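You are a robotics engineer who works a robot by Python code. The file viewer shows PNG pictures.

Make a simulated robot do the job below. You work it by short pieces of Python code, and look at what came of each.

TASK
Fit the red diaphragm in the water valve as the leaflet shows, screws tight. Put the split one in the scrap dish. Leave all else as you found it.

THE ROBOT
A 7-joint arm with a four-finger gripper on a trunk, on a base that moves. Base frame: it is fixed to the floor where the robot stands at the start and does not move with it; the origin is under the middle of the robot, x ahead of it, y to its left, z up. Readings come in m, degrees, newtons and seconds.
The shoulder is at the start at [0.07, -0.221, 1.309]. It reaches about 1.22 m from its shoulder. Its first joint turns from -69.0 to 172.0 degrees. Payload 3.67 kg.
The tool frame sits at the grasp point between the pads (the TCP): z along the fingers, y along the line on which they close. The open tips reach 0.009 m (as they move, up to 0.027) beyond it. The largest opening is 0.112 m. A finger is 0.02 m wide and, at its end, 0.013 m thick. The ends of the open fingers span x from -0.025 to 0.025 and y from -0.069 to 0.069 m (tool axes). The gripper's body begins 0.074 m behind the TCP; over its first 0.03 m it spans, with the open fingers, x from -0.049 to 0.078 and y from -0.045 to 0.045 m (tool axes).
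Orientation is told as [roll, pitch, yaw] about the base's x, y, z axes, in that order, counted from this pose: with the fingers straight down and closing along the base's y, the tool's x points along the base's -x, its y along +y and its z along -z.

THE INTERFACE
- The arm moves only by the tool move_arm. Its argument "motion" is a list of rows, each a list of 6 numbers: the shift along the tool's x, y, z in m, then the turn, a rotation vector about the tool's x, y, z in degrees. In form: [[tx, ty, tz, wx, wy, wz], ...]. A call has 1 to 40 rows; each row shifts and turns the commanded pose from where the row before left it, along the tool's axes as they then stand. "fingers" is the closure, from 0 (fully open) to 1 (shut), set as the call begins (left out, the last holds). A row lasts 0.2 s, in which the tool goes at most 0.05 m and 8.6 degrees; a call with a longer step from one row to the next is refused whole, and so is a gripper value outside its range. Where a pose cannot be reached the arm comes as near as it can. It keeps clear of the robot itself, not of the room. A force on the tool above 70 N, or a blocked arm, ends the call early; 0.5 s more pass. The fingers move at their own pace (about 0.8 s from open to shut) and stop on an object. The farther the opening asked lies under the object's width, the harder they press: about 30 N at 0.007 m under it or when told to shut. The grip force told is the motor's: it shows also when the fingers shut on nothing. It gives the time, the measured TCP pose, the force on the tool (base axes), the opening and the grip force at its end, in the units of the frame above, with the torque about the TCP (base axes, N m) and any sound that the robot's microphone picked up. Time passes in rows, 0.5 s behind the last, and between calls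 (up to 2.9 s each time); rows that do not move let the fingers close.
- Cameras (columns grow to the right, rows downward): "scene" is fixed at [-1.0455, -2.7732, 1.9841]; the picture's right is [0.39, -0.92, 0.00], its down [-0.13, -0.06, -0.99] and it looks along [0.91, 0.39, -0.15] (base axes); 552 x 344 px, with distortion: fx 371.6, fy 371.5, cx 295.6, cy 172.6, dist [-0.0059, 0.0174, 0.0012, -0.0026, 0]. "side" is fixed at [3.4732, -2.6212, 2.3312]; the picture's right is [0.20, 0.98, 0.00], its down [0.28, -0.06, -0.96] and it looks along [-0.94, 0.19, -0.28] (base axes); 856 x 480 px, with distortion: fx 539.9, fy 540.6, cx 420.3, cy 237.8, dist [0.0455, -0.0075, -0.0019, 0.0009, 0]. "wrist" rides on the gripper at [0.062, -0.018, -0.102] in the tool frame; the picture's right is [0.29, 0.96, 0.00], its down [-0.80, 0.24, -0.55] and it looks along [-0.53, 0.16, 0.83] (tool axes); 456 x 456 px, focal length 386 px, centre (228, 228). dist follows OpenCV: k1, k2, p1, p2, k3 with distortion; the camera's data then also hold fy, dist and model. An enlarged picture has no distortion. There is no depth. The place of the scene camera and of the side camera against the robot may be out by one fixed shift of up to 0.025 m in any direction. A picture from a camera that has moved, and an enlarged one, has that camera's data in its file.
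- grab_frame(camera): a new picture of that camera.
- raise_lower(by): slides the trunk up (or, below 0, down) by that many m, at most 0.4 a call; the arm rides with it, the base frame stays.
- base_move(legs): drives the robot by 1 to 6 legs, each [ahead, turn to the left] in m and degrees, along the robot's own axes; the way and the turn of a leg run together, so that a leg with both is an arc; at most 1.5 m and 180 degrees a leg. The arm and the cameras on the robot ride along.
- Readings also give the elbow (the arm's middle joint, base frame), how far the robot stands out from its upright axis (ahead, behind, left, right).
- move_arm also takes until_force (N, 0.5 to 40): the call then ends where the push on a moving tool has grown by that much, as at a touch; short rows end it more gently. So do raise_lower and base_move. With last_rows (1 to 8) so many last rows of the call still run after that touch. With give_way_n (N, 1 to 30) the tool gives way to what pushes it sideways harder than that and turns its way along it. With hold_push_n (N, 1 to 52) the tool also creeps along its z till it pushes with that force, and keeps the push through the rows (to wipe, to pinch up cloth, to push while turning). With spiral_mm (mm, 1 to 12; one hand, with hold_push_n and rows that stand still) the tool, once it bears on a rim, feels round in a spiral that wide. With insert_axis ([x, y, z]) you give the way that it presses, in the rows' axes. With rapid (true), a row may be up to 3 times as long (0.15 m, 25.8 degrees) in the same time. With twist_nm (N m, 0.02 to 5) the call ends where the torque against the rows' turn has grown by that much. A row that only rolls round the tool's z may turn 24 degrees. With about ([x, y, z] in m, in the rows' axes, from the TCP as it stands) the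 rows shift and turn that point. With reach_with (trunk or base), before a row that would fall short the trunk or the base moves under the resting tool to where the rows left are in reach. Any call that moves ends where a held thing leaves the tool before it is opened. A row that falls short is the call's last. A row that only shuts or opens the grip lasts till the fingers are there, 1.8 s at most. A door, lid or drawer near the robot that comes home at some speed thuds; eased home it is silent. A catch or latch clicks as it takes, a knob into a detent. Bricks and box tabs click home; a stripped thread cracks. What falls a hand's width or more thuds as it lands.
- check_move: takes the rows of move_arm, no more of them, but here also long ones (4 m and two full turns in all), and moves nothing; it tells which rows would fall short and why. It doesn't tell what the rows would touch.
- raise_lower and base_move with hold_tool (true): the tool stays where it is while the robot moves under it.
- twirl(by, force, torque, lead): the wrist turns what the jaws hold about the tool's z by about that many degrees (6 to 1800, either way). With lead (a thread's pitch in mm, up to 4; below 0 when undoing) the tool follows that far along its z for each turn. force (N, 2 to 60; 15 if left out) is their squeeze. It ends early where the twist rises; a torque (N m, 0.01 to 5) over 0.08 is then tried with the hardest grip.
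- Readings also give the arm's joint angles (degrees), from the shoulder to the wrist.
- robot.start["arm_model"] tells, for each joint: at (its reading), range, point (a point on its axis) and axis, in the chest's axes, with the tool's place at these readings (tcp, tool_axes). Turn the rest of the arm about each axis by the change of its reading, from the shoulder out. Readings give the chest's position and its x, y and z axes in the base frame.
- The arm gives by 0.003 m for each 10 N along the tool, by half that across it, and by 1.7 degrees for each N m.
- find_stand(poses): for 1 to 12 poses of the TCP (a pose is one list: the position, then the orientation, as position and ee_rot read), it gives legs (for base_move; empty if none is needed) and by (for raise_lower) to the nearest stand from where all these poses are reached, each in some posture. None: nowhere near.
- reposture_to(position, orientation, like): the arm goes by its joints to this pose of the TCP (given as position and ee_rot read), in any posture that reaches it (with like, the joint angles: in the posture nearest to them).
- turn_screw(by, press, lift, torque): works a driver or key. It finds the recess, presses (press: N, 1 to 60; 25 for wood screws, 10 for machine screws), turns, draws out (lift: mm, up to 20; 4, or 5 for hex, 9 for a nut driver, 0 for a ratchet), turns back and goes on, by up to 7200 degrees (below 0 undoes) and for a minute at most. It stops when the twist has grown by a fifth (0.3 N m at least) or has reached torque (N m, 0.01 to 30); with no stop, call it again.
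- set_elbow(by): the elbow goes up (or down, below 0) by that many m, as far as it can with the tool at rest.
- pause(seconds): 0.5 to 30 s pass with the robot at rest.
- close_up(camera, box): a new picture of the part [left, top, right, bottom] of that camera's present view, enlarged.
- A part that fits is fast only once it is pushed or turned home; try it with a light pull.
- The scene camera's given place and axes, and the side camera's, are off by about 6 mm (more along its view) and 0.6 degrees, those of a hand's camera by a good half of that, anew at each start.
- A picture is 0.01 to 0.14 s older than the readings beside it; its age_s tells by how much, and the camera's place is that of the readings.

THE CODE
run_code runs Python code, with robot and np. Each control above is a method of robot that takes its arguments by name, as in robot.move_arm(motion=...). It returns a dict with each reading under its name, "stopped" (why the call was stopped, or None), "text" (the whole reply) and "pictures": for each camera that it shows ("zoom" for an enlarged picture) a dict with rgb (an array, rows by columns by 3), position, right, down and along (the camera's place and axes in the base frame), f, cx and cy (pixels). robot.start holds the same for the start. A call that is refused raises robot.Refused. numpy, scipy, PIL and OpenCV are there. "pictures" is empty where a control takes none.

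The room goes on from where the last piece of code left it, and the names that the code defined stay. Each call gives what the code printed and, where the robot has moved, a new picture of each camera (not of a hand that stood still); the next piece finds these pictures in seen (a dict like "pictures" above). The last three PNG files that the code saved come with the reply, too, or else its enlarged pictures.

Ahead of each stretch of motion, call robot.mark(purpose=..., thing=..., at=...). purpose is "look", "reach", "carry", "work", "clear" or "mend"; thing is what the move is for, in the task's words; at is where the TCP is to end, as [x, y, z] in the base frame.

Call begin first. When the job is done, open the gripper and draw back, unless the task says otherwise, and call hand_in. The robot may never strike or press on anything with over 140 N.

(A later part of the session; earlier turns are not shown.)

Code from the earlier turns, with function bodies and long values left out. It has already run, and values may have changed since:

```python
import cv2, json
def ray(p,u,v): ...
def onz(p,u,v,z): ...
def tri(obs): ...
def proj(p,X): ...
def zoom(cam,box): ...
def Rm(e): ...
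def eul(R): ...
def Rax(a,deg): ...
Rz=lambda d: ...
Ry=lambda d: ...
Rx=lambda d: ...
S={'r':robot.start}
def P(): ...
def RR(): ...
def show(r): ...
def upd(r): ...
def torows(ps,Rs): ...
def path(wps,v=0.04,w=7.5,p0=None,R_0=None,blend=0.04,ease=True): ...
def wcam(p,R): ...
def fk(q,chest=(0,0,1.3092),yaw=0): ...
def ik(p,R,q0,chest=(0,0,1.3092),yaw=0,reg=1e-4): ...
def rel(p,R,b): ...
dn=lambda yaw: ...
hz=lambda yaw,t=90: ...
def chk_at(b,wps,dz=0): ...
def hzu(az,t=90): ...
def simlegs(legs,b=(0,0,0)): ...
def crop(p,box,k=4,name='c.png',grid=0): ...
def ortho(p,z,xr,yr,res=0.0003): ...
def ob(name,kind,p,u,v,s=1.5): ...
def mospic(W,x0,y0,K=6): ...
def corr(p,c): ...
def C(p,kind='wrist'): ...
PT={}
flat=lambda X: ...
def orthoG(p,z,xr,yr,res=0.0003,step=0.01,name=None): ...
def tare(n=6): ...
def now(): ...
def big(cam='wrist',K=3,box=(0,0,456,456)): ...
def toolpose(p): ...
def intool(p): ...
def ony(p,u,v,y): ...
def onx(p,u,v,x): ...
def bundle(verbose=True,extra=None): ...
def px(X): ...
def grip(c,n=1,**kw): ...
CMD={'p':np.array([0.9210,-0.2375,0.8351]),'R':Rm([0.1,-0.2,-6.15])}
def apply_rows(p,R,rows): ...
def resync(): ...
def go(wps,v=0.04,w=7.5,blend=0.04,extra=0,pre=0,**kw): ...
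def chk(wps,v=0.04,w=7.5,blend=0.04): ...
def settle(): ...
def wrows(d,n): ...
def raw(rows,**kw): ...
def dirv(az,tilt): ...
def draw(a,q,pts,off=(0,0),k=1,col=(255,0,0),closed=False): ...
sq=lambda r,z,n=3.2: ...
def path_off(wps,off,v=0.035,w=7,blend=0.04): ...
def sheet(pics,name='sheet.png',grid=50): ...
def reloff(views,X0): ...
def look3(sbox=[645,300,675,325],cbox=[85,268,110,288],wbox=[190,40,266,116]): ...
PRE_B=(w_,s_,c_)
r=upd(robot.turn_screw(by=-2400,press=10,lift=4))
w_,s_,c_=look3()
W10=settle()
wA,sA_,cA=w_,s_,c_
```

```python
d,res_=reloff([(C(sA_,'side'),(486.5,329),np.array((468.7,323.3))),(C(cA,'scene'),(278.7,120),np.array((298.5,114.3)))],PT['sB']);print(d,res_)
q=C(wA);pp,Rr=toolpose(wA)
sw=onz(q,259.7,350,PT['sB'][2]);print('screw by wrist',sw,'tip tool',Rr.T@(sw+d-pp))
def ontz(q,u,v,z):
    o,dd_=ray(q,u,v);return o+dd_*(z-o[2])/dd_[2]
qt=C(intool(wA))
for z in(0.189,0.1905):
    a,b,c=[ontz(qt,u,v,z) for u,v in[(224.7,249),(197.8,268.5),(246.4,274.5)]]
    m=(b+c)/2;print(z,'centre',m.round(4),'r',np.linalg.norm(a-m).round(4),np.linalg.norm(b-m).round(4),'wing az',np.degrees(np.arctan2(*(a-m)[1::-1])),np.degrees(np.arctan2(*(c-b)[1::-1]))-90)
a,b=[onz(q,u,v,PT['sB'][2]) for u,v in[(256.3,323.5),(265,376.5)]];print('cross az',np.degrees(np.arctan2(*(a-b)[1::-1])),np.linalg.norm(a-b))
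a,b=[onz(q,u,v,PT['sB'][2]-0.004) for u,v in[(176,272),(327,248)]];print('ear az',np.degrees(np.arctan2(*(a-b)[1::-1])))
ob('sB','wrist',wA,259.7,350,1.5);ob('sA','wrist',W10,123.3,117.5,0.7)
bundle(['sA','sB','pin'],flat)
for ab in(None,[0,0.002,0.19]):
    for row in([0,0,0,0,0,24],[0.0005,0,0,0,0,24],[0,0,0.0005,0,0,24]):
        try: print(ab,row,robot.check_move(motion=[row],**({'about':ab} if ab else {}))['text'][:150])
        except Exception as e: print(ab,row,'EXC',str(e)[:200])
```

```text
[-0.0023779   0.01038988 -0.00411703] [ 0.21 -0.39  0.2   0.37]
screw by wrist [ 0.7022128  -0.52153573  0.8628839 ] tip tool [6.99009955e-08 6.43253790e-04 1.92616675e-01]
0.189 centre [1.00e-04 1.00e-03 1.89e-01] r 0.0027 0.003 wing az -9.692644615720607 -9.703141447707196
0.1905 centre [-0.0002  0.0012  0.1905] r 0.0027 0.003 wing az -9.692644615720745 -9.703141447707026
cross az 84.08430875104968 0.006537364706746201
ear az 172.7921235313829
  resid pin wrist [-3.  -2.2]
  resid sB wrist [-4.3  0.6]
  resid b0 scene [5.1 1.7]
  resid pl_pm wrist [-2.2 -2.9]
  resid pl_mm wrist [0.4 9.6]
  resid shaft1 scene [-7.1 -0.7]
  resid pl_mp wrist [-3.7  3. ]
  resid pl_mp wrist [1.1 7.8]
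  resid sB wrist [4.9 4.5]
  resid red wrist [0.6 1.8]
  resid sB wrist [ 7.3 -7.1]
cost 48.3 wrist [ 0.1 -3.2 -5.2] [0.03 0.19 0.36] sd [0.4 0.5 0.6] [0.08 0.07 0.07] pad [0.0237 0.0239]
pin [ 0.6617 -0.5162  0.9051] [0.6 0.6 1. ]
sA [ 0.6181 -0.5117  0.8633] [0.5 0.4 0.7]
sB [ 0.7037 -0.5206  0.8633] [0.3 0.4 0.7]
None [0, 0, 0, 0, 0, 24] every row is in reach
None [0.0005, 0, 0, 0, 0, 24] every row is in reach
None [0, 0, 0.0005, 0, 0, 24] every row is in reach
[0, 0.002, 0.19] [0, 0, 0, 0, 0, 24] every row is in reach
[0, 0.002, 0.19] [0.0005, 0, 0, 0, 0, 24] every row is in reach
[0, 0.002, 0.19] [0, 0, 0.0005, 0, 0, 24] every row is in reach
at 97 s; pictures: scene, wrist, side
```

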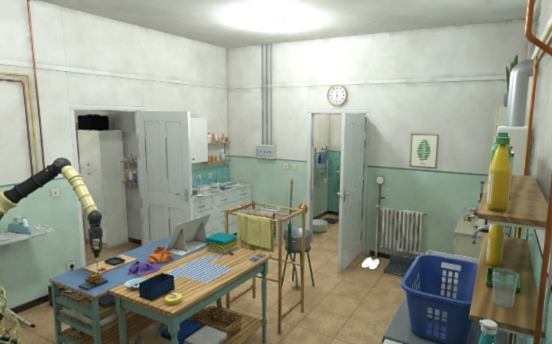

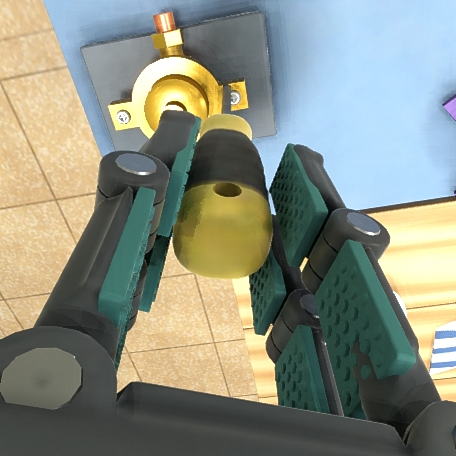

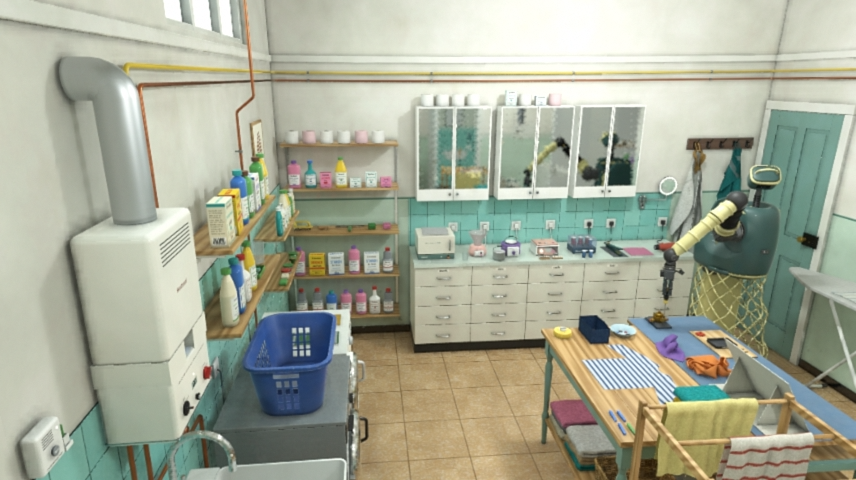

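```python
TIP=np.array([0.0,0.001,0.1925])
def tippose(X,yaw): R=dn(yaw);return np.array(X)-R@TIP,R
tnow=CMD['p']+CMD['R']@TIP;tB=tnow-d;print(tnow,tB)
rows,o=path_off([(tnow+[0,0,0.009],dn(-135)),(tB+[0,0,0.005],dn(-195.6))],TIP,v=0.006,w=8,blend=0.004)
print(len(rows),robot.check_move(motion=rows)['text']);print(np.array([p for p,R in o]).round(4))
robot.mark(purpose='mend',thing='screw',at=tippose(tB+[0,0,0.005],-195.6)[0].tolist())
r=raw(rows+[[0.]*6]);print(r['text']);settle();w_,s_,c_=look3()
```

```text
[ 0.70023502 -0.50959187  0.85974702] [ 0.70261291 -0.51998175  0.86386405]
11 every row is in reach
[[ 0.7002 -0.5096  0.8597]
 [ 0.7002 -0.5096  0.8623]
 [ 0.7003 -0.5097  0.867 ]
 [ 0.7005 -0.5106  0.8688]
 [ 0.7007 -0.5118  0.8688]
 [ 0.701  -0.5131  0.8688]
 [ 0.7013 -0.5143  0.8688]
 [ 0.7016 -0.5156  0.8688]
 [ 0.7019 -0.5168  0.8688]
 [ 0.7022 -0.5181  0.8688]
 [ 0.7025 -0.5194  0.8689]
 [ 0.7026 -0.52    0.8689]]
t 99.2 pos [0.7036, -0.5199, 1.0602] rot [0.0, -0.1, 164.2] F [0.0, -0.3, -1.1] T [0.01, -0.01, 0.02] open 0.032 grip 29.3 q [120.3, 17.5, -68.0, 103.9, 64.3, -55.5, 86.1] stopped None
   meas-cmd mm [ 0.7 -0.9 -1.2]
t: 99.2
position: [0.7036, -0.5199, 1.0602]
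ee_rot: [0.0, -0.1, 164.2]
ft_force: [0.0, -0.3, -1.1]
torque: [0.01, -0.01, 0.02]
opening: 0.032
gripper_force: 29.3
joint angles: [120.3, 17.5, -68.0, 103.9, 64.3, -55.5, 86.1]
elbow: [0.8112, -0.1262, 1.5424]
joints allow a turn about the tool's z of: [90.0, -330.0]
trunk travel left (down, up): [-0.757, 0.083]
robot x, y, heading: [0.3344, 0.2992, -1.9]
stands out: [0.588, 0.28, 0.3, 0.87]
chest position: [0.3294, 0.3015, 1.3086]
chest axes: [[0.9993, -0.0384, -0.0003], [0.0384, 0.9993, 0.0007], [0.0003, -0.0007, 1.0]]
   cam-cmd mm [ 0.5 -0.3 -2.4] deg [ 0.09  0.07 -0.18]
at 99 s; pictures: scene, wrist, side, sheet.png
```

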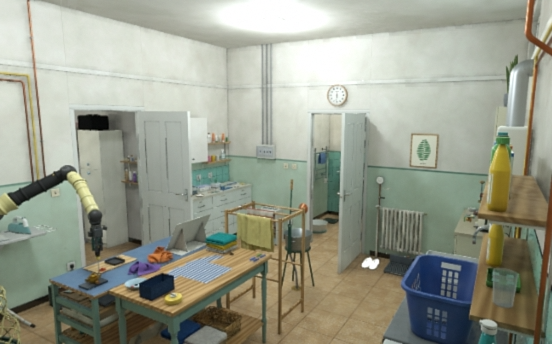

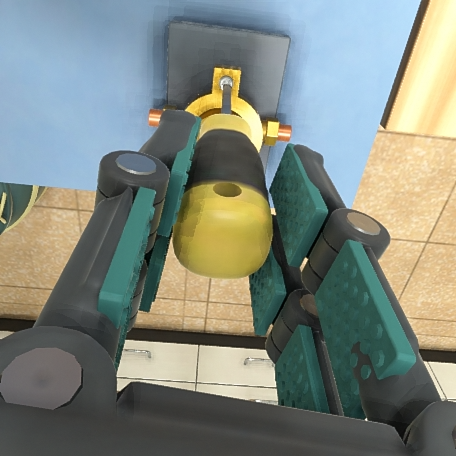

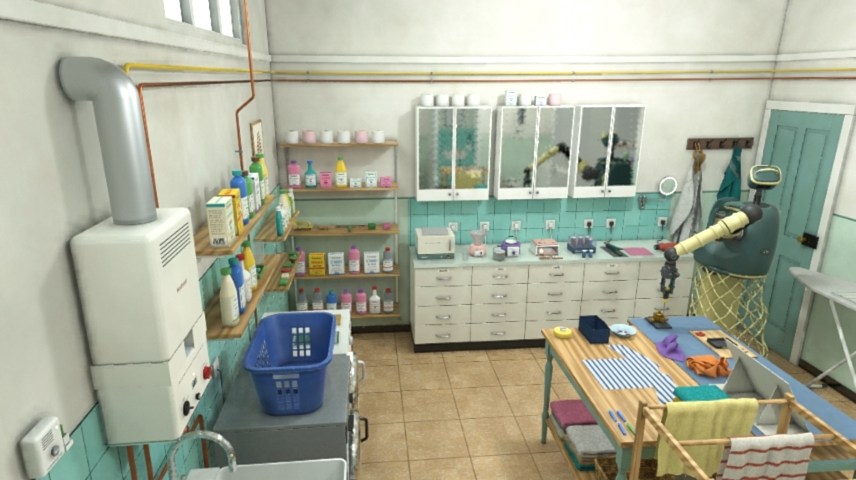

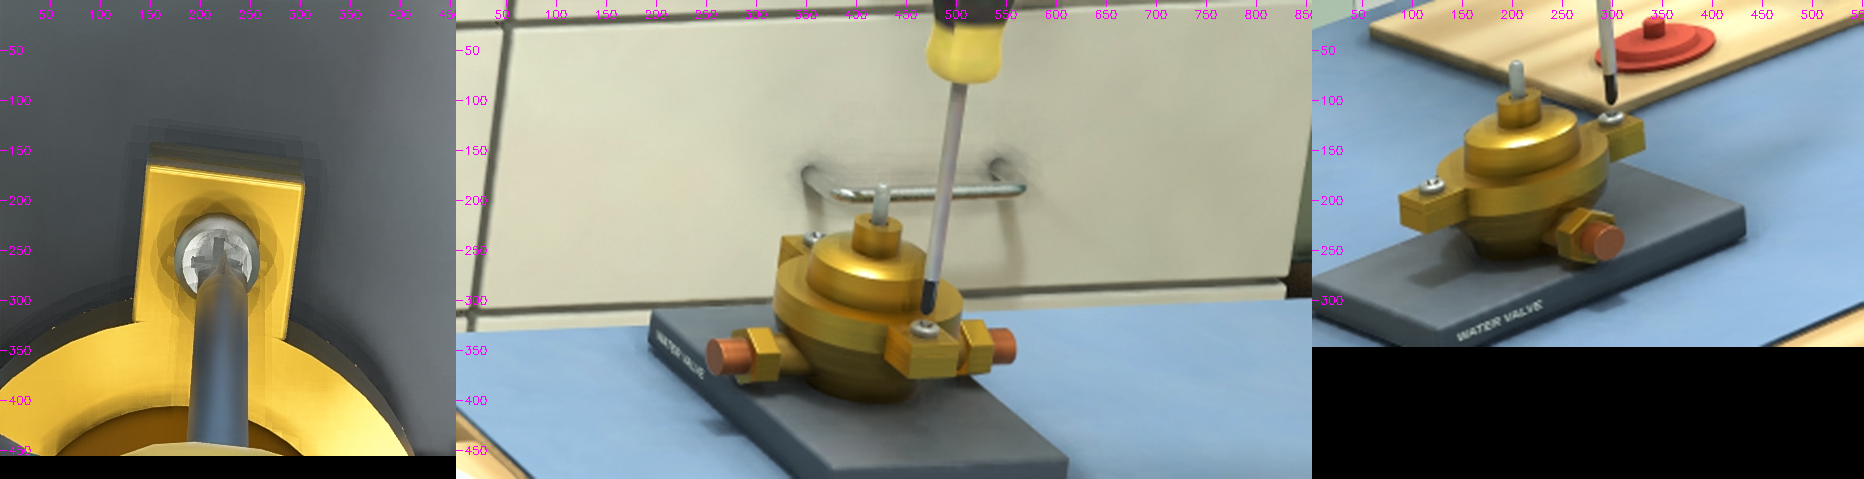

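```python
def tip_to(wpic,u,v,gap):
    return ontz(C(intool(wpic)),u,v,TIP[2]+gap)-TIP
e=tip_to(w_,216,261,0.0036);print(e)
print(reloff([(C(s_,'side'),(472,314.5),np.array((468.7,323.3))),(C(c_,'scene'),(299,105),np.array((298.5,114.3)))],PT['sB']))
z0=P()[2]
robot.mark(purpose='work',thing='screw',at=(P()-[0,0,0.007]).tolist())
r=raw([[float(e[0]),float(e[1]),0.001,0,0,0]]+[[0,0,0.0012,0,0,0]]*9,until_force=8)
settle();w_,s_,c_=look3()
```

```text
[-7.92461921e-05 -3.02472030e-04  3.60000000e-03]
(array([0.00085242, 0.00029142, 0.00422535]), array([ 0.  , -0.01,  0.  ,  0.01]))
t 102.0 pos [0.7035, -0.5189, 1.053] rot [-0.2, -0.1, 164.3] F [-0.4, 0.3, 1.3] T [0.02, 0.05, 0.04] open 0.0317 grip 28.8 q [119.5, 17.7, -67.6, 103.8, 65.1, -55.4, 85.7] stopped stopped in row 10: the force on the tool changed by as much as was asked; the commanded pose now lies on the row's line, as far along as the tool got
t: 102.0
position: [0.7035, -0.5189, 1.053]
ee_rot: [-0.2, -0.1, 164.3]
ft_force: [-0.4, 0.3, 1.3]
torque: [0.02, 0.05, 0.04]
opening: 0.0317
gripper_force: 28.8
joint angles: [119.5, 17.7, -67.6, 103.8, 65.1, -55.4, 85.7]
elbow: [0.8118, -0.1309, 1.535]
joints allow a turn about the tool's z of: [90.0, -330.0]
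trunk travel left (down, up): [-0.757, 0.083]
robot x, y, heading: [0.3344, 0.2992, -1.9]
stands out: [0.591, 0.28, 0.3, 0.87]
chest position: [0.3291, 0.302, 1.309]
chest axes: [[0.9993, -0.0384, 0.0], [0.0384, 0.9993, 0.0003], [0.0, -0.0003, 1.0]]
stopped in row 10: the force on the tool changed by as much as was asked; the commanded pose now lies on the row's line, as far along as the tool got
   cam-cmd mm [ 0.4 -0.6 -1.8] deg [-0.15  0.1   0.03]
at 102 s; pictures: scene, wrist, side, sheet.png
```

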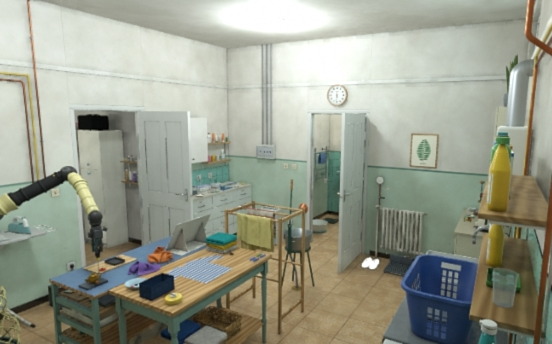

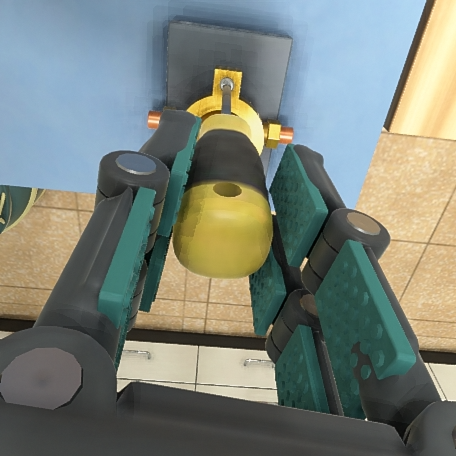

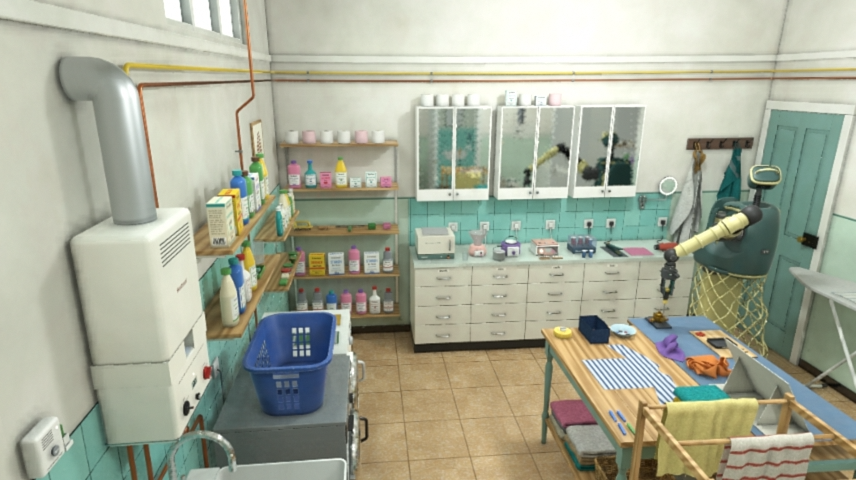

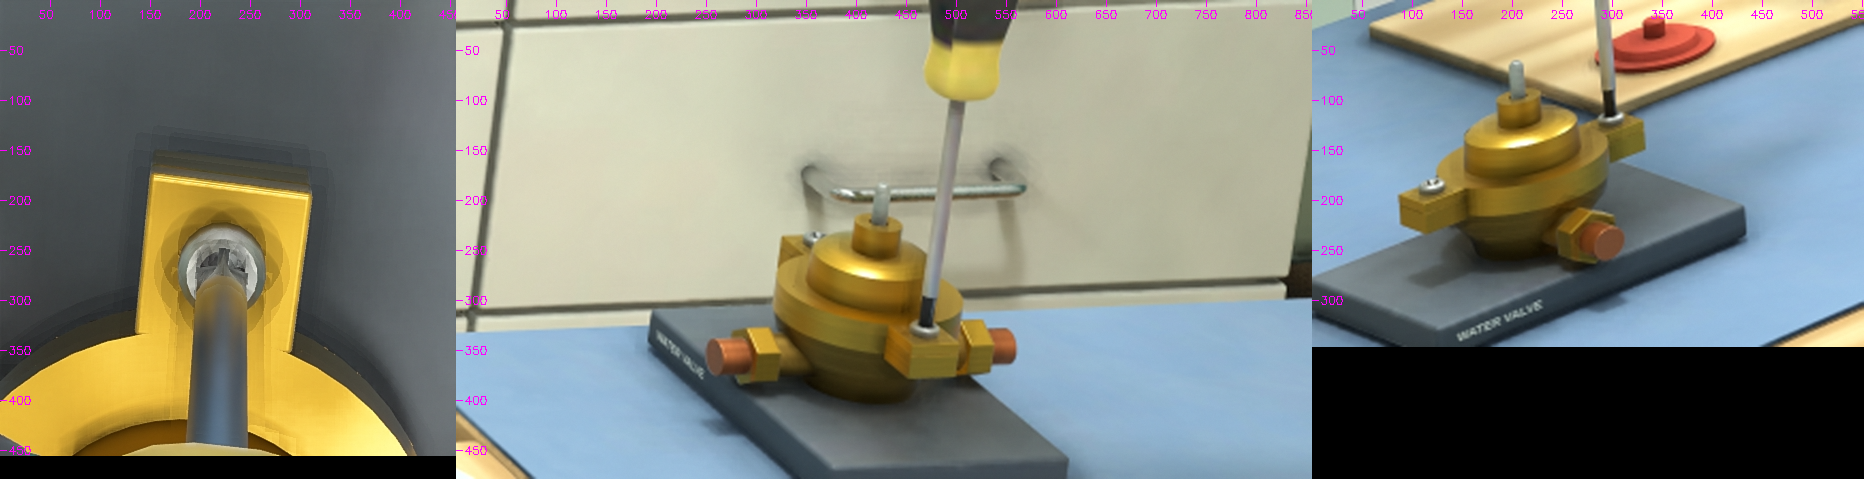

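```python
def roll_rows(deg,n,dz=0.0):
    a=deg/n;Rr=Rz(a);t=TIP-Rr@TIP
    return [[float(t[0]),float(t[1]),dz/n,0,0,a]]*n
r=upd(robot.move_arm(motion=[[0.]*6]*2+roll_rows(-45,6),hold_push_n=15));print(r['text'])
w_,s_,c_=look3()
```

```text
t 104.0 pos [0.7022, -0.5178, 1.0522] rot [0.3, -0.2, -150.6] F [-0.2, 0.9, 16.5] T [0.07, 0.14, 0.04] open 0.0317 grip 29.4 q [127.5, 21.0, -63.1, 104.2, 55.8, -47.1, 45.9] stopped None
t: 104.0
position: [0.7022, -0.5178, 1.0522]
ee_rot: [0.3, -0.2, -150.6]
ft_force: [-0.2, 0.9, 16.5]
torque: [0.07, 0.14, 0.04]
opening: 0.0317
gripper_force: 29.4
joint angles: [127.5, 21.0, -63.1, 104.2, 55.8, -47.1, 45.9]
elbow: [0.7671, -0.1541, 1.5846]
joints allow a turn about the tool's z of: [130.0, -290.0]
trunk travel left (down, up): [-0.757, 0.083]
robot x, y, heading: [0.3344, 0.2992, -1.9]
stands out: [0.543, 0.28, 0.3, 0.866]
chest position: [0.3289, 0.3031, 1.3089]
chest axes: [[0.9993, -0.0384, 0.0009], [0.0384, 0.9993, -0.0002], [-0.0009, 0.0002, 1.0]]
at 104 s; pictures: scene, wrist, side, sheet.png
```

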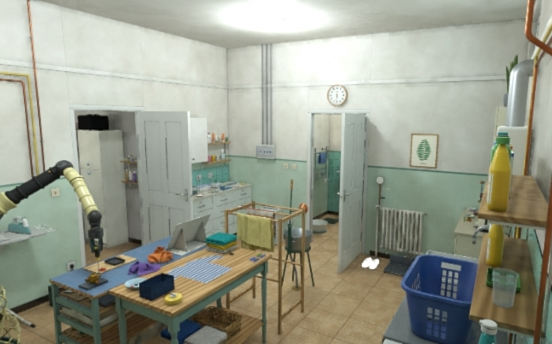

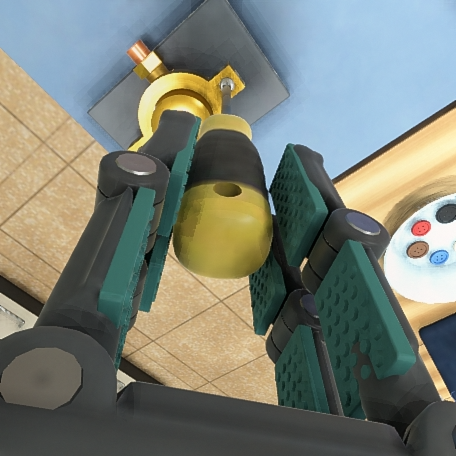

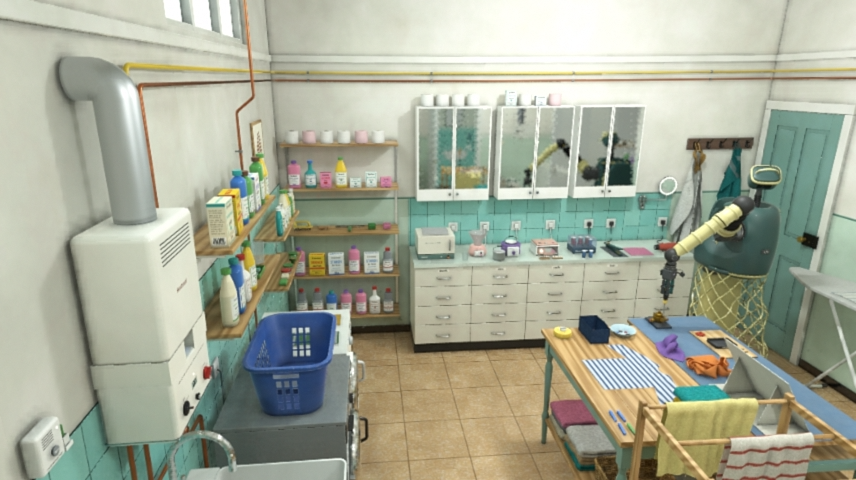

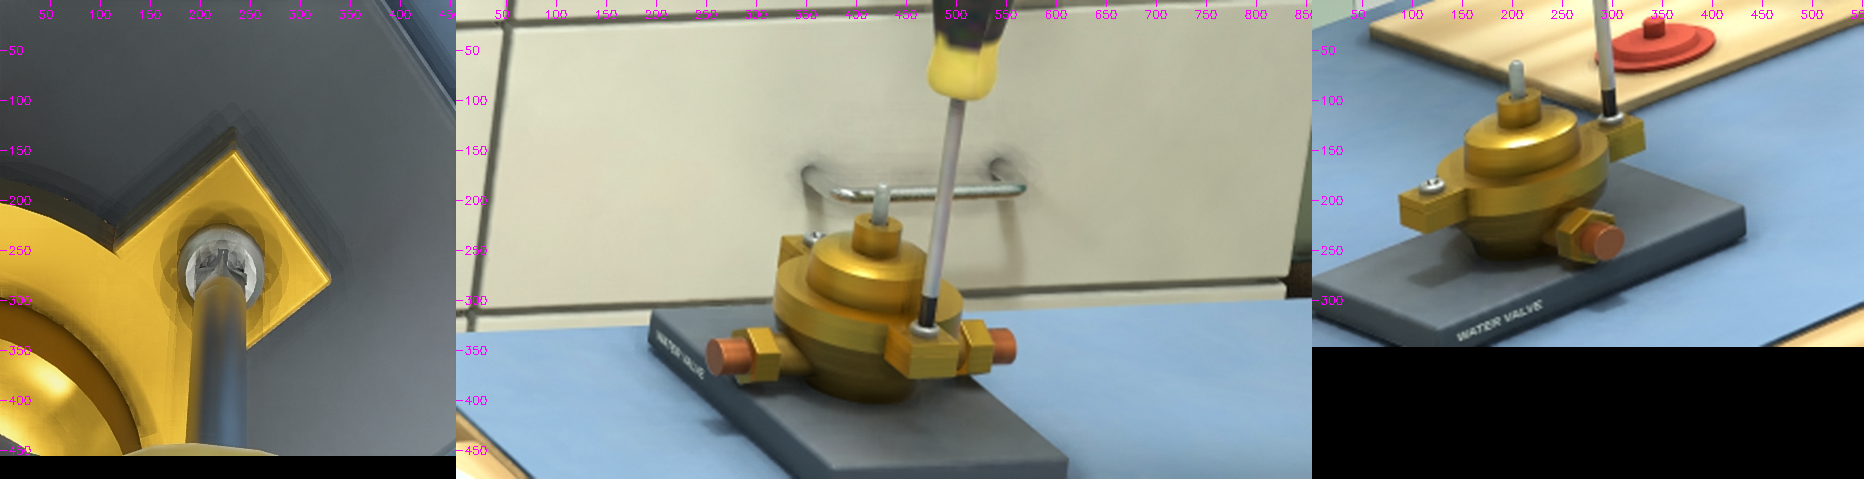

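```python
r=upd(robot.move_arm(motion=roll_rows(-180,8),hold_push_n=6))
TURN={'B':-225,'A':0}
zs=P()[2]
def back_rows(deg,up=0.0068,n=12):
    return [[0,0,-up*0.6,0,0,0],[0,0,-up*0.4,0,0,0]]+roll_rows(deg,n)+[[0,0,up*0.4,0,0,0],[0,0,up*0.35,0,0,0],[0,0,up*0.25,0,0,0]]
wq,sq_,cq=look3();
r=upd(robot.move_arm(motion=back_rows(272)))
w_,s_,c_=look3();sheet([wq,w_,s_])
```

```text
t 107.0 pos [0.7036, -0.5213, 1.0531] rot [-0.1, 0.2, 28.8] F [-1.8, -1.6, 6.7] T [-0.03, 0.23, -0.03] open 0.0317 grip 29.5 q [160.2, 40.3, -50.1, 103.8, -14.4, -33.2, -79.4] stopped None
t 110.6 pos [0.704, -0.5194, 1.0539] rot [0.0, 0.0, 117.2] F [0.4, 0.9, 6.8] T [0.12, -0.03, 0.01] open 0.0317 grip 29.4 q [114.6, 16.0, -70.4, 103.8, 70.5, -60.2, 130.4] stopped None
at 111 s; pictures: scene, wrist, side, sheet.png
```

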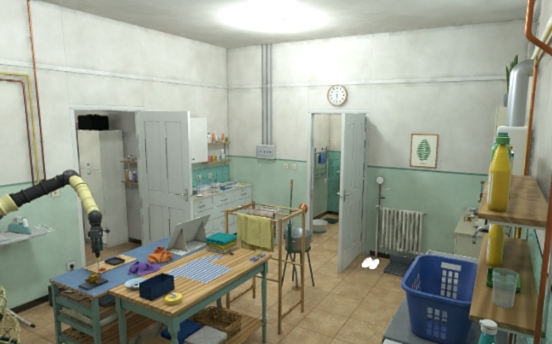

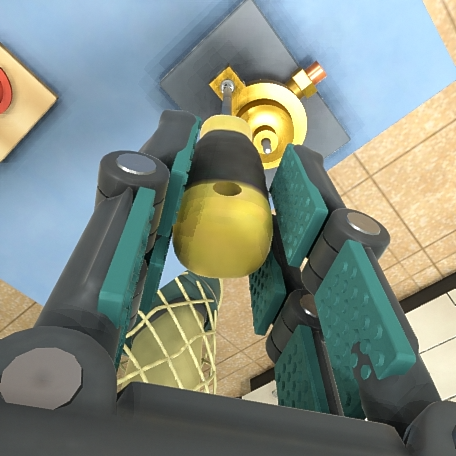

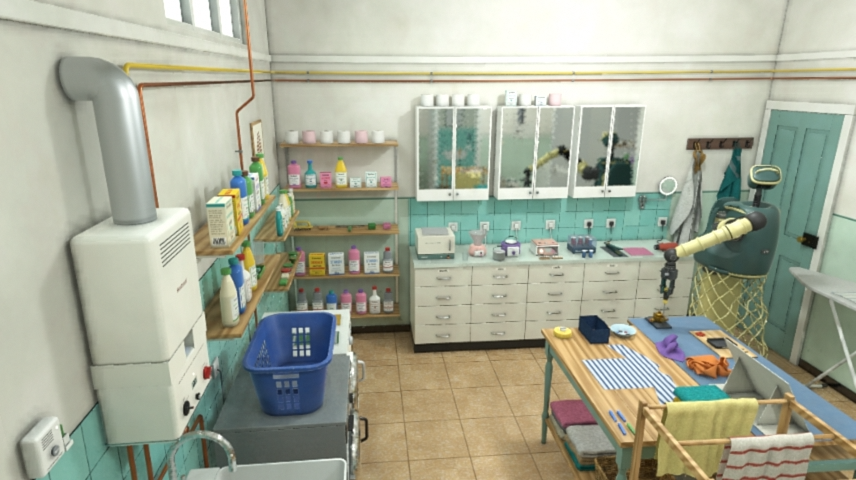

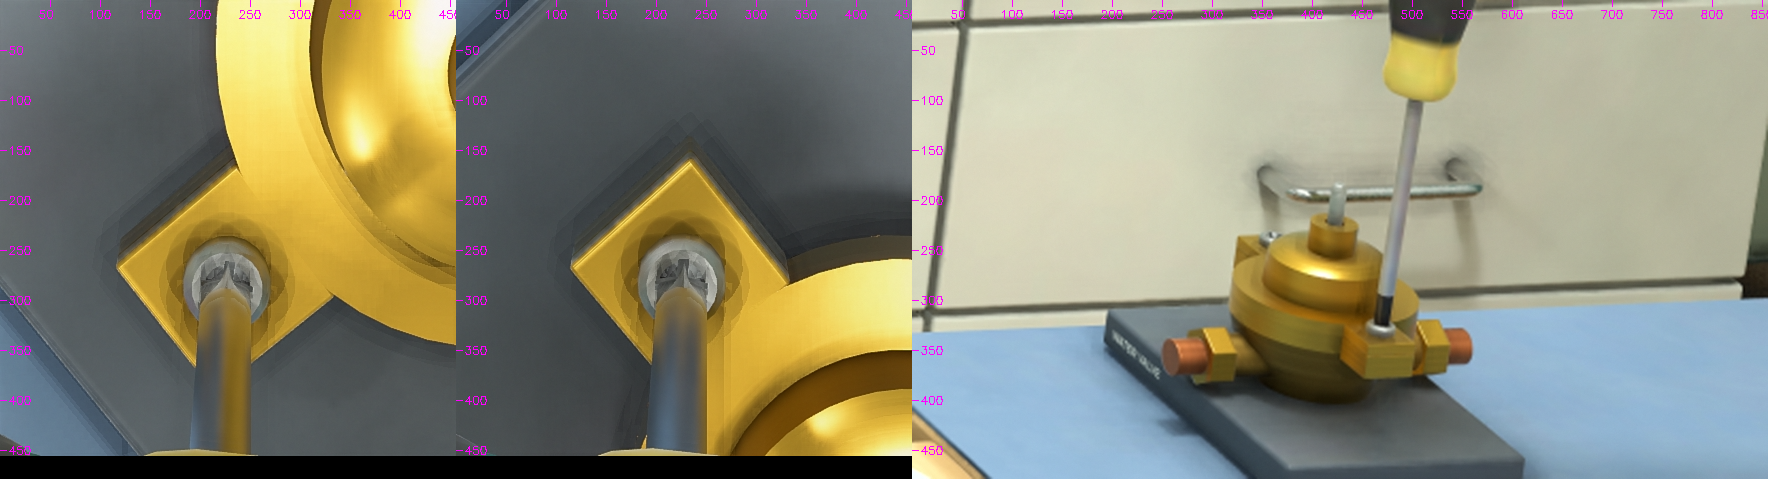

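```python
def stroke(name,deg=-272,push=6,back=True,n=12):
    r=upd(robot.move_arm(motion=roll_rows(deg,n),hold_push_n=push));TURN[name]+=deg
    if r['stopped']: print(r['text']);return False
    if back:
        r=upd(robot.move_arm(motion=back_rows(-deg)))
        if r['stopped'] or r['ft_force'][2]>11: print('check seat');return False
    return True
for i in range(4):
    ok=stroke('B')
    if not ok: break
print(TURN);w_,s_,c_=look3()
def sidecrop(s,name='s.png',box=[420,270,520,390]): crop(s,box,7,name,10)
sidecrop(s_)
```

```text
t 114.7 pos [0.7045, -0.521, 1.0549] rot [-0.3, 0.4, 29.5] F [-1.3, 0.3, 6.4] T [-0.05, 0.11, 0.0] open 0.0317 grip 28.5 q [162.5, 41.7, -49.6, 103.9, -20.0, -33.8, -75.4] stopped None
t 118.3 pos [0.7043, -0.5209, 1.0576] rot [0.3, 0.3, 117.2] F [0.1, -0.7, 13.0] T [-0.03, -0.07, -0.02] open 0.0317 grip 29.2 q [116.0, 16.3, -69.9, 103.7, 69.0, -58.9, 131.1] stopped None
check seat
{'B': -497, 'A': 0}
at 118 s; pictures: scene, wrist, side, sheet.png, s.png
```

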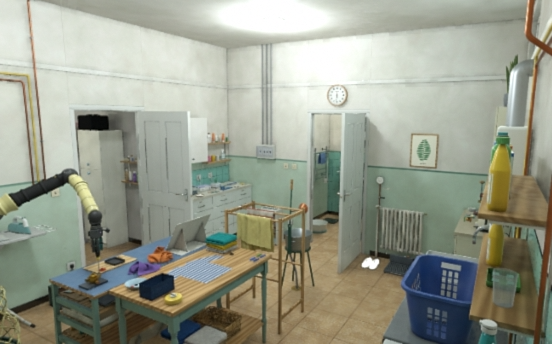

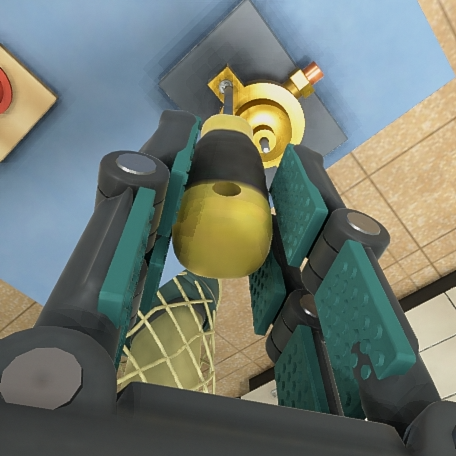

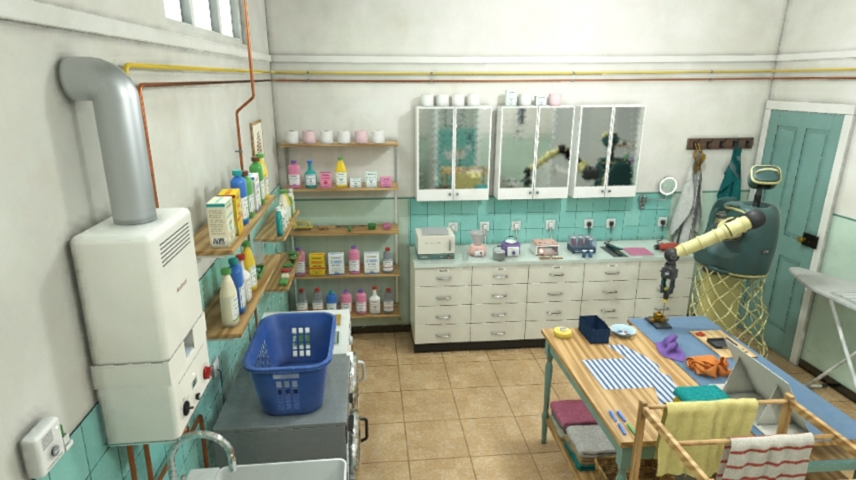

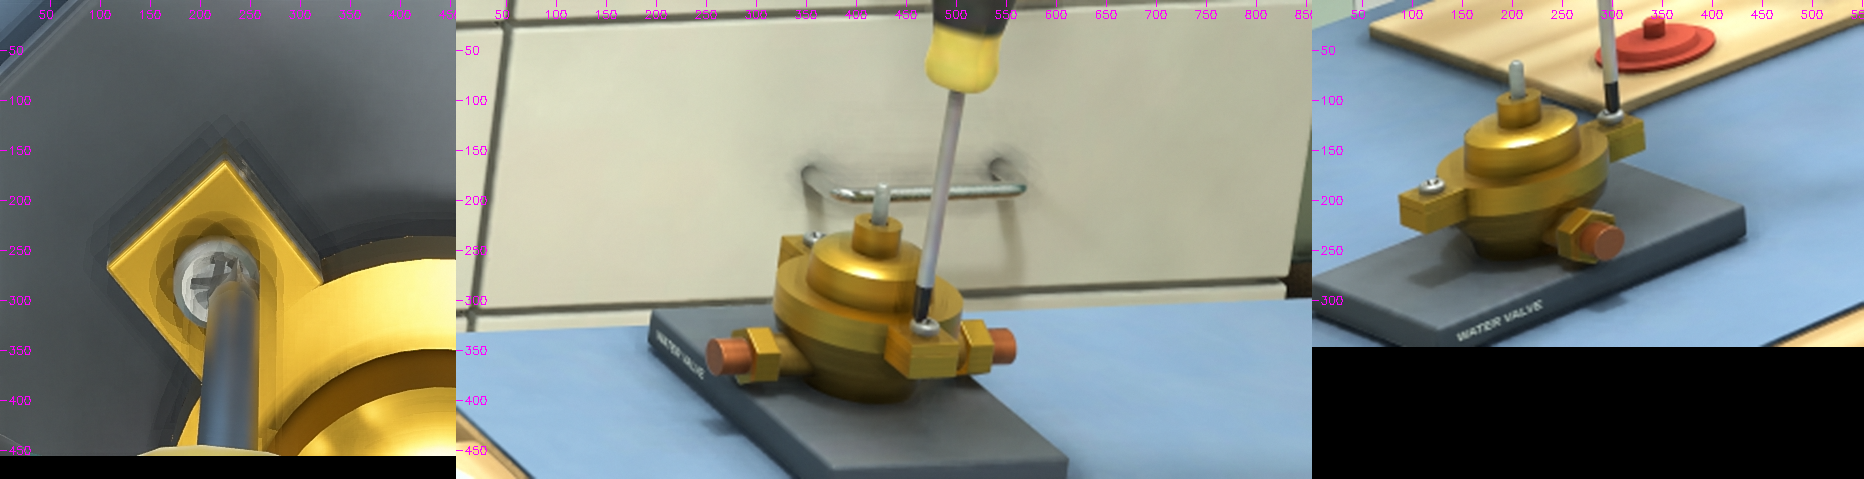

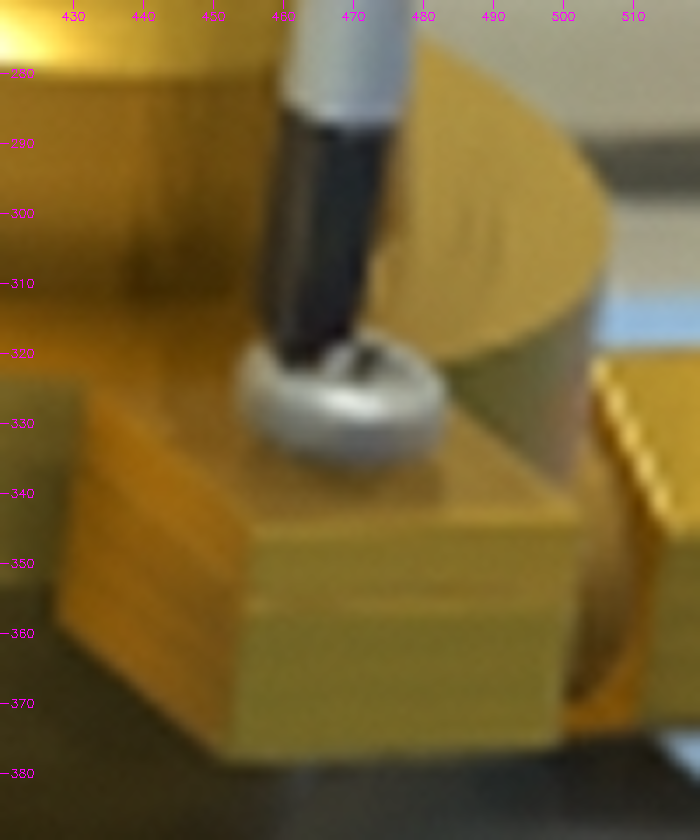

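```python
def findbit(p,roi,thr=75,dbg=False):
    a=p['rgb'][roi[1]:roi[3],roi[0]:roi[2]].astype(float)
    g=cv2.resize(a.max(2),None,fx=4,fy=4,interpolation=cv2.INTER_CUBIC)
    m=(g<thr).astype(np.uint8);m=cv2.morphologyEx(m,cv2.MORPH_CLOSE,np.ones((3,21),np.uint8));m=cv2.morphologyEx(m,cv2.MORPH_OPEN,np.ones((25,21),np.uint8))
    n,lab,st,ce=cv2.connectedComponentsWithStats(m);k=1+np.argmax(st[1:,4]);m=lab==k
    top=st[k,1];rows_=np.arange(top+16,top+56)
    L=np.array([np.where(m[r_])[0][[0,-1]] for r_ in rows_ if m[r_].any()]);u=np.median(L.mean(1));wd=np.median(L[:,1]-L[:,0])/4
    v=np.median([np.where(m[:,c])[0][0] for c in range(int(u)-10,int(u)+11) if m[:,c].any()])
    return np.array([roi[0]+(u+.5)/4-.5,roi[1]+(v+.5)/4-.5]),wd
ROI={'B':dict(side=(448,235,500,325),scene=(278,40,320,112),ts=85,tc=110)}
def bit3d(s,c,name):
    R_=ROI[name];a,wa=findbit(s,R_['side'],R_['ts']);b,wb=findbit(c,R_['scene'],R_['tc'])
    X,e=tri([(C(s,'side'),*a),(C(c,'scene'),*b)]);return X,(a.round(1),b.round(1),wa,wb,e)
print('hover0',bit3d(PRE_B[1],PRE_B[2],'B'))
print('seated',bit3d(sq_,cq,'B'))
print('now',bit3d(s_,c_,'B'))
print('beside',bit3d(sA_,cA,'B') if 0 else '')
crop(w_,[160,220,300,456],4,'a.png',10)
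```

```text
hover0 (array([ 0.70323831, -0.52160106,  0.88470558]), (array([472.4, 276.4]), array([296. ,  71.1]), np.float64(11.5), np.float64(9.25), [0.0005, 0.0005]))
seated (array([ 0.70328397, -0.52137753,  0.87600746]), (array([470.4, 295.9]), array([297.2,  88.9]), np.float64(16.0), np.float64(12.75), [0.0004, 0.0004]))
now (array([ 0.70293076, -0.52357203,  0.87982639]), (array([466.1, 287.4]), array([299.2,  82.1]), np.float64(17.0), np.float64(12.75), [0.0004, 0.0004]))
beside
at 118 s; pictures: a.png
```

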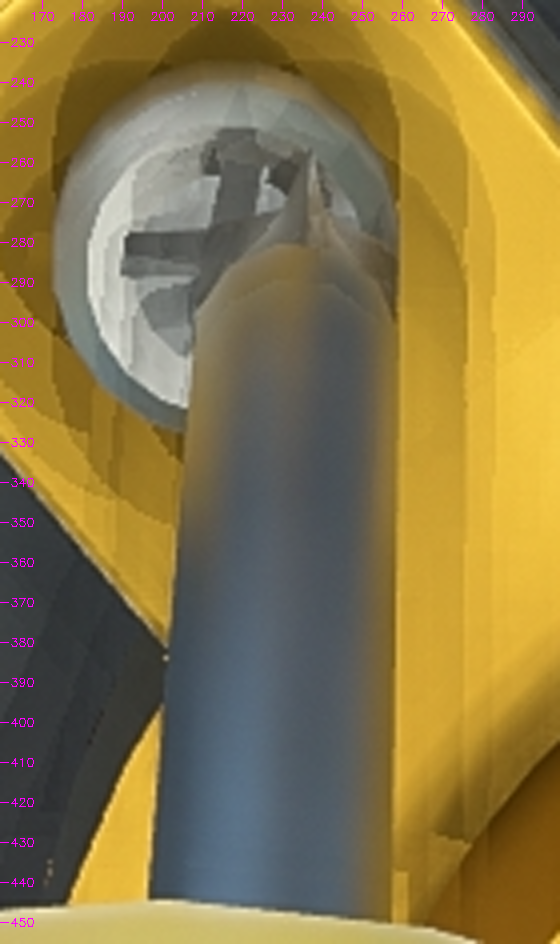

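```python
def set_tip(w,u,v):
    global TIP
    c=ontz(C(intool(w)),u,v,0.190);TIP=np.array([c[0],c[1],0.1925]);print('TIP',TIP.round(4))
set_tip(w_,234,279.5)
SEAT={'B':bit3d(sq_,cq,'B')[0]+[0,0,0.0006]}
SB=[645,300,675,325];CB=[85,268,110,288]
def meas(name):
    s=zoom('side',SB);c=zoom('scene',CB);X,info=bit3d(s,c,name);S['s']=s;S['c']=c
    ok=max(info[4])<0.0012 and 8<info[2]<21 and 7<info[3]<17
    if not ok: print('doubtful',X,info)
    return X,ok
def q1(r): 
    S['r']=r;print('  t',r['t'],'z',r['position'][2],'yaw',r['ee_rot'][2],'F',r['ft_force'],'Tz',r['torque'][2],r['stopped'] or '');return r
def seat_rows(name,over=0.002):
    X,ok=meas(name);assert ok
    e=SEAT[name]-X;print(' hover off mm',(e*1e3).round(1));assert np.hypot(*e[:2])<0.005 and -0.012<e[2]<-0.003
    t=RR().T@np.array([e[0],e[1],0]);dz=-e[2]+over
    rows=[]
    if np.hypot(*e[:2])>0.0004: rows+=[[float(t[0]),float(t[1]),0.0005,0,0,0]];dz-=0.0005
    return rows+[[0,0,dz*0.3,0,0,0],[0,0,dz*0.4,0,0,0],[0,0,dz*0.3,0,0,0]]
def ramp(deg,n,dz=0):
    w=np.ones(n);w[0]=w[-1]=0.5;w/=w.sum();return [roll_rows(deg*x,1,dz*x)[0] for x in w]
def turn(name,deg=-270,pitch=0.0008,n=14):
    r=q1(robot.move_arm(motion=seat_rows(name)+ramp(deg,n,pitch*deg/360)))
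    X,ok=meas(name);e=X-SEAT[name];print(' seated: moved mm',(e*1e3).round(2),'z',X[2].round(4))
    good=ok and not r['stopped'] and np.hypot(*e[:2])<0.0012 and abs(e[2]+pitch*deg/360)<0.0012
    if good: SEAT[name][2]=X[2];TURN[name]+=deg
    return good,e[2]
def back(deg=270,up=0.0082):
    return q1(robot.move_arm(motion=[[0,0,-up*0.65,0,0,0],[0,0,-up*0.35,0,0,0]]+ramp(deg,13)))
q1(robot.move_arm(motion=[[0,0,-0.0065,0,0,0]]))
for i in range(3):
    good,dz=turn('B')
    if not good: break
    back()
print(TURN);w_,s_,c_=look3()
```

```text
TIP [-0.0002  0.003   0.1925]
  t 118.7 z 1.0567 yaw 117.0 F [-0.2, -1.6, -0.2] Tz 0.01 
 hover off mm [ 0.2  1.7 -3.3]
  t 122.7 z 1.0547 yaw 27.5 F [-0.6, -1.9, 4.1] Tz -0.02 
 seated: moved mm [0.11 0.2  0.9 ] z 0.8775
  t 126.3 z 1.0618 yaw 116.9 F [-0.5, 0.5, -1.3] Tz 0.01 
 hover off mm [ 3.8 -2.6 -6.9]
  t 130.2 z 1.0558 yaw 27.3 F [-1.2, 1.0, 5.4] Tz 0.01 
 seated: moved mm [0.33 0.24 0.65] z 0.8782
  t 133.7 z 1.0604 yaw 117.2 F [0.6, -0.2, -0.8] Tz -0.01 
 hover off mm [-1.9  4.7 -5. ]
Traceback (most recent call last):
  File "code42", line 34, in <module>
    good,dz=turn('B')
            ~~~~^^^^^
  File "code42", line 25, in turn
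    r=q1(robot.move_arm(motion=seat_rows(name)+ramp(deg,n,pitch*deg/360)))
                               ~~~~~~~~~^^^^^^
  File "code42", line 17, in seat_rows
    e=SEAT[name]-X;print(' hover off mm',(e*1e3).round(1));assert np.hypot(*e[:2])<0.005 and -0.012<e[2]<-0.003
                                                                  ^^^^^^^^^^^^^^^^^^^^^^^^^^^^^^^^^^^^^^^^^^^^^
AssertionError
at 134 s; pictures: scene, wrist, side, 215_zoom.png, 217_zoom.png, 218_zoom.png
```

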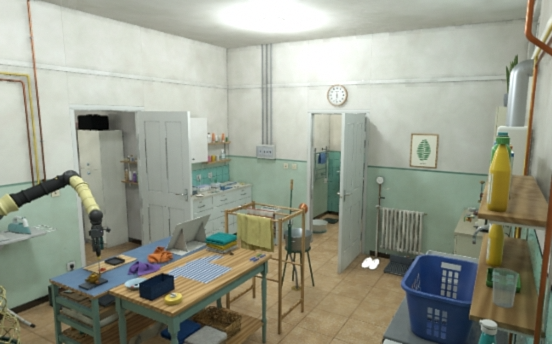

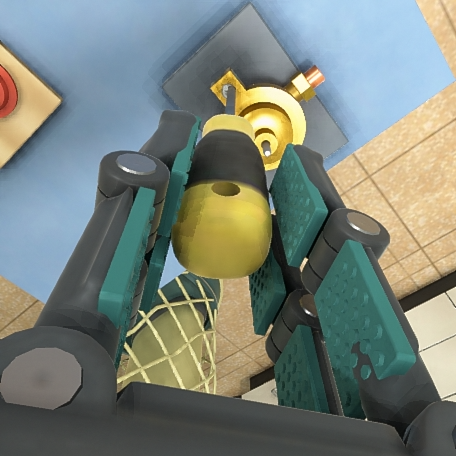

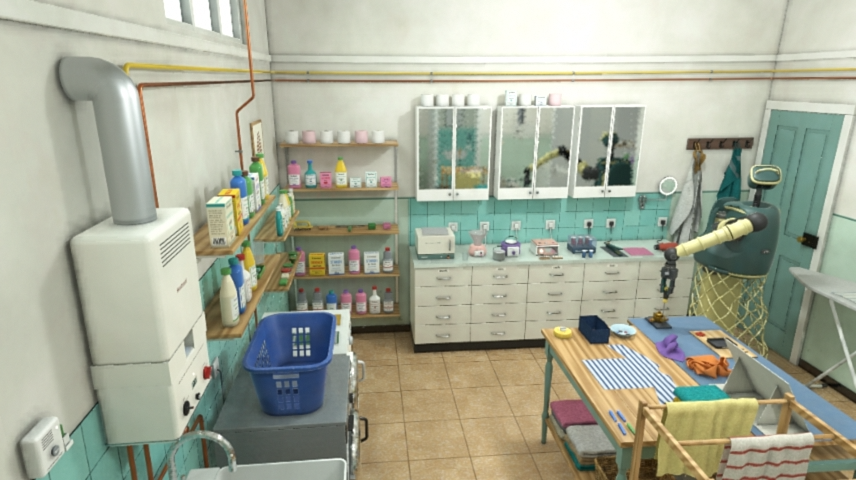

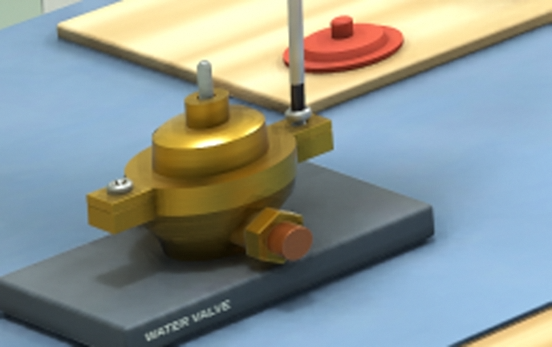

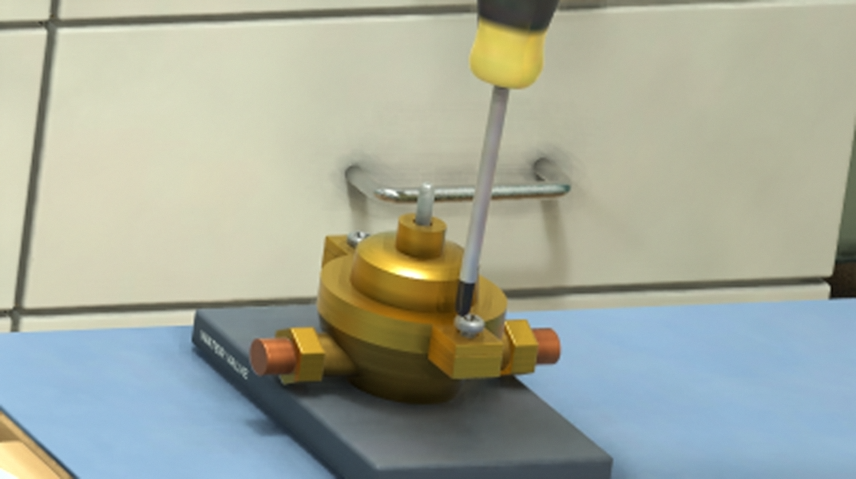

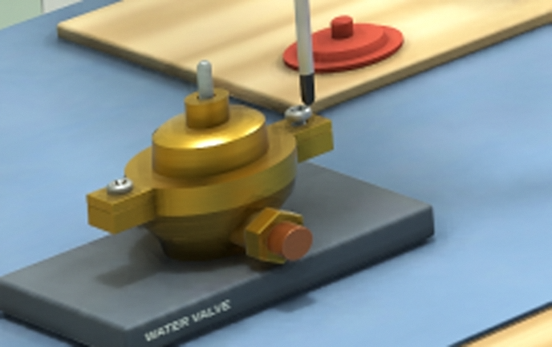

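```python
w_=zoom('wrist',[190,40,266,116]);hw=zoom('wrist',[152,110,304,290])
sheet([w_,hw]);print(TURN,SEAT)
```

```text
{'B': -1037, 'A': 0} {'B': array([ 0.70328397, -0.52137753,  0.87815818])}
at 134 s; pictures: sheet.png
```

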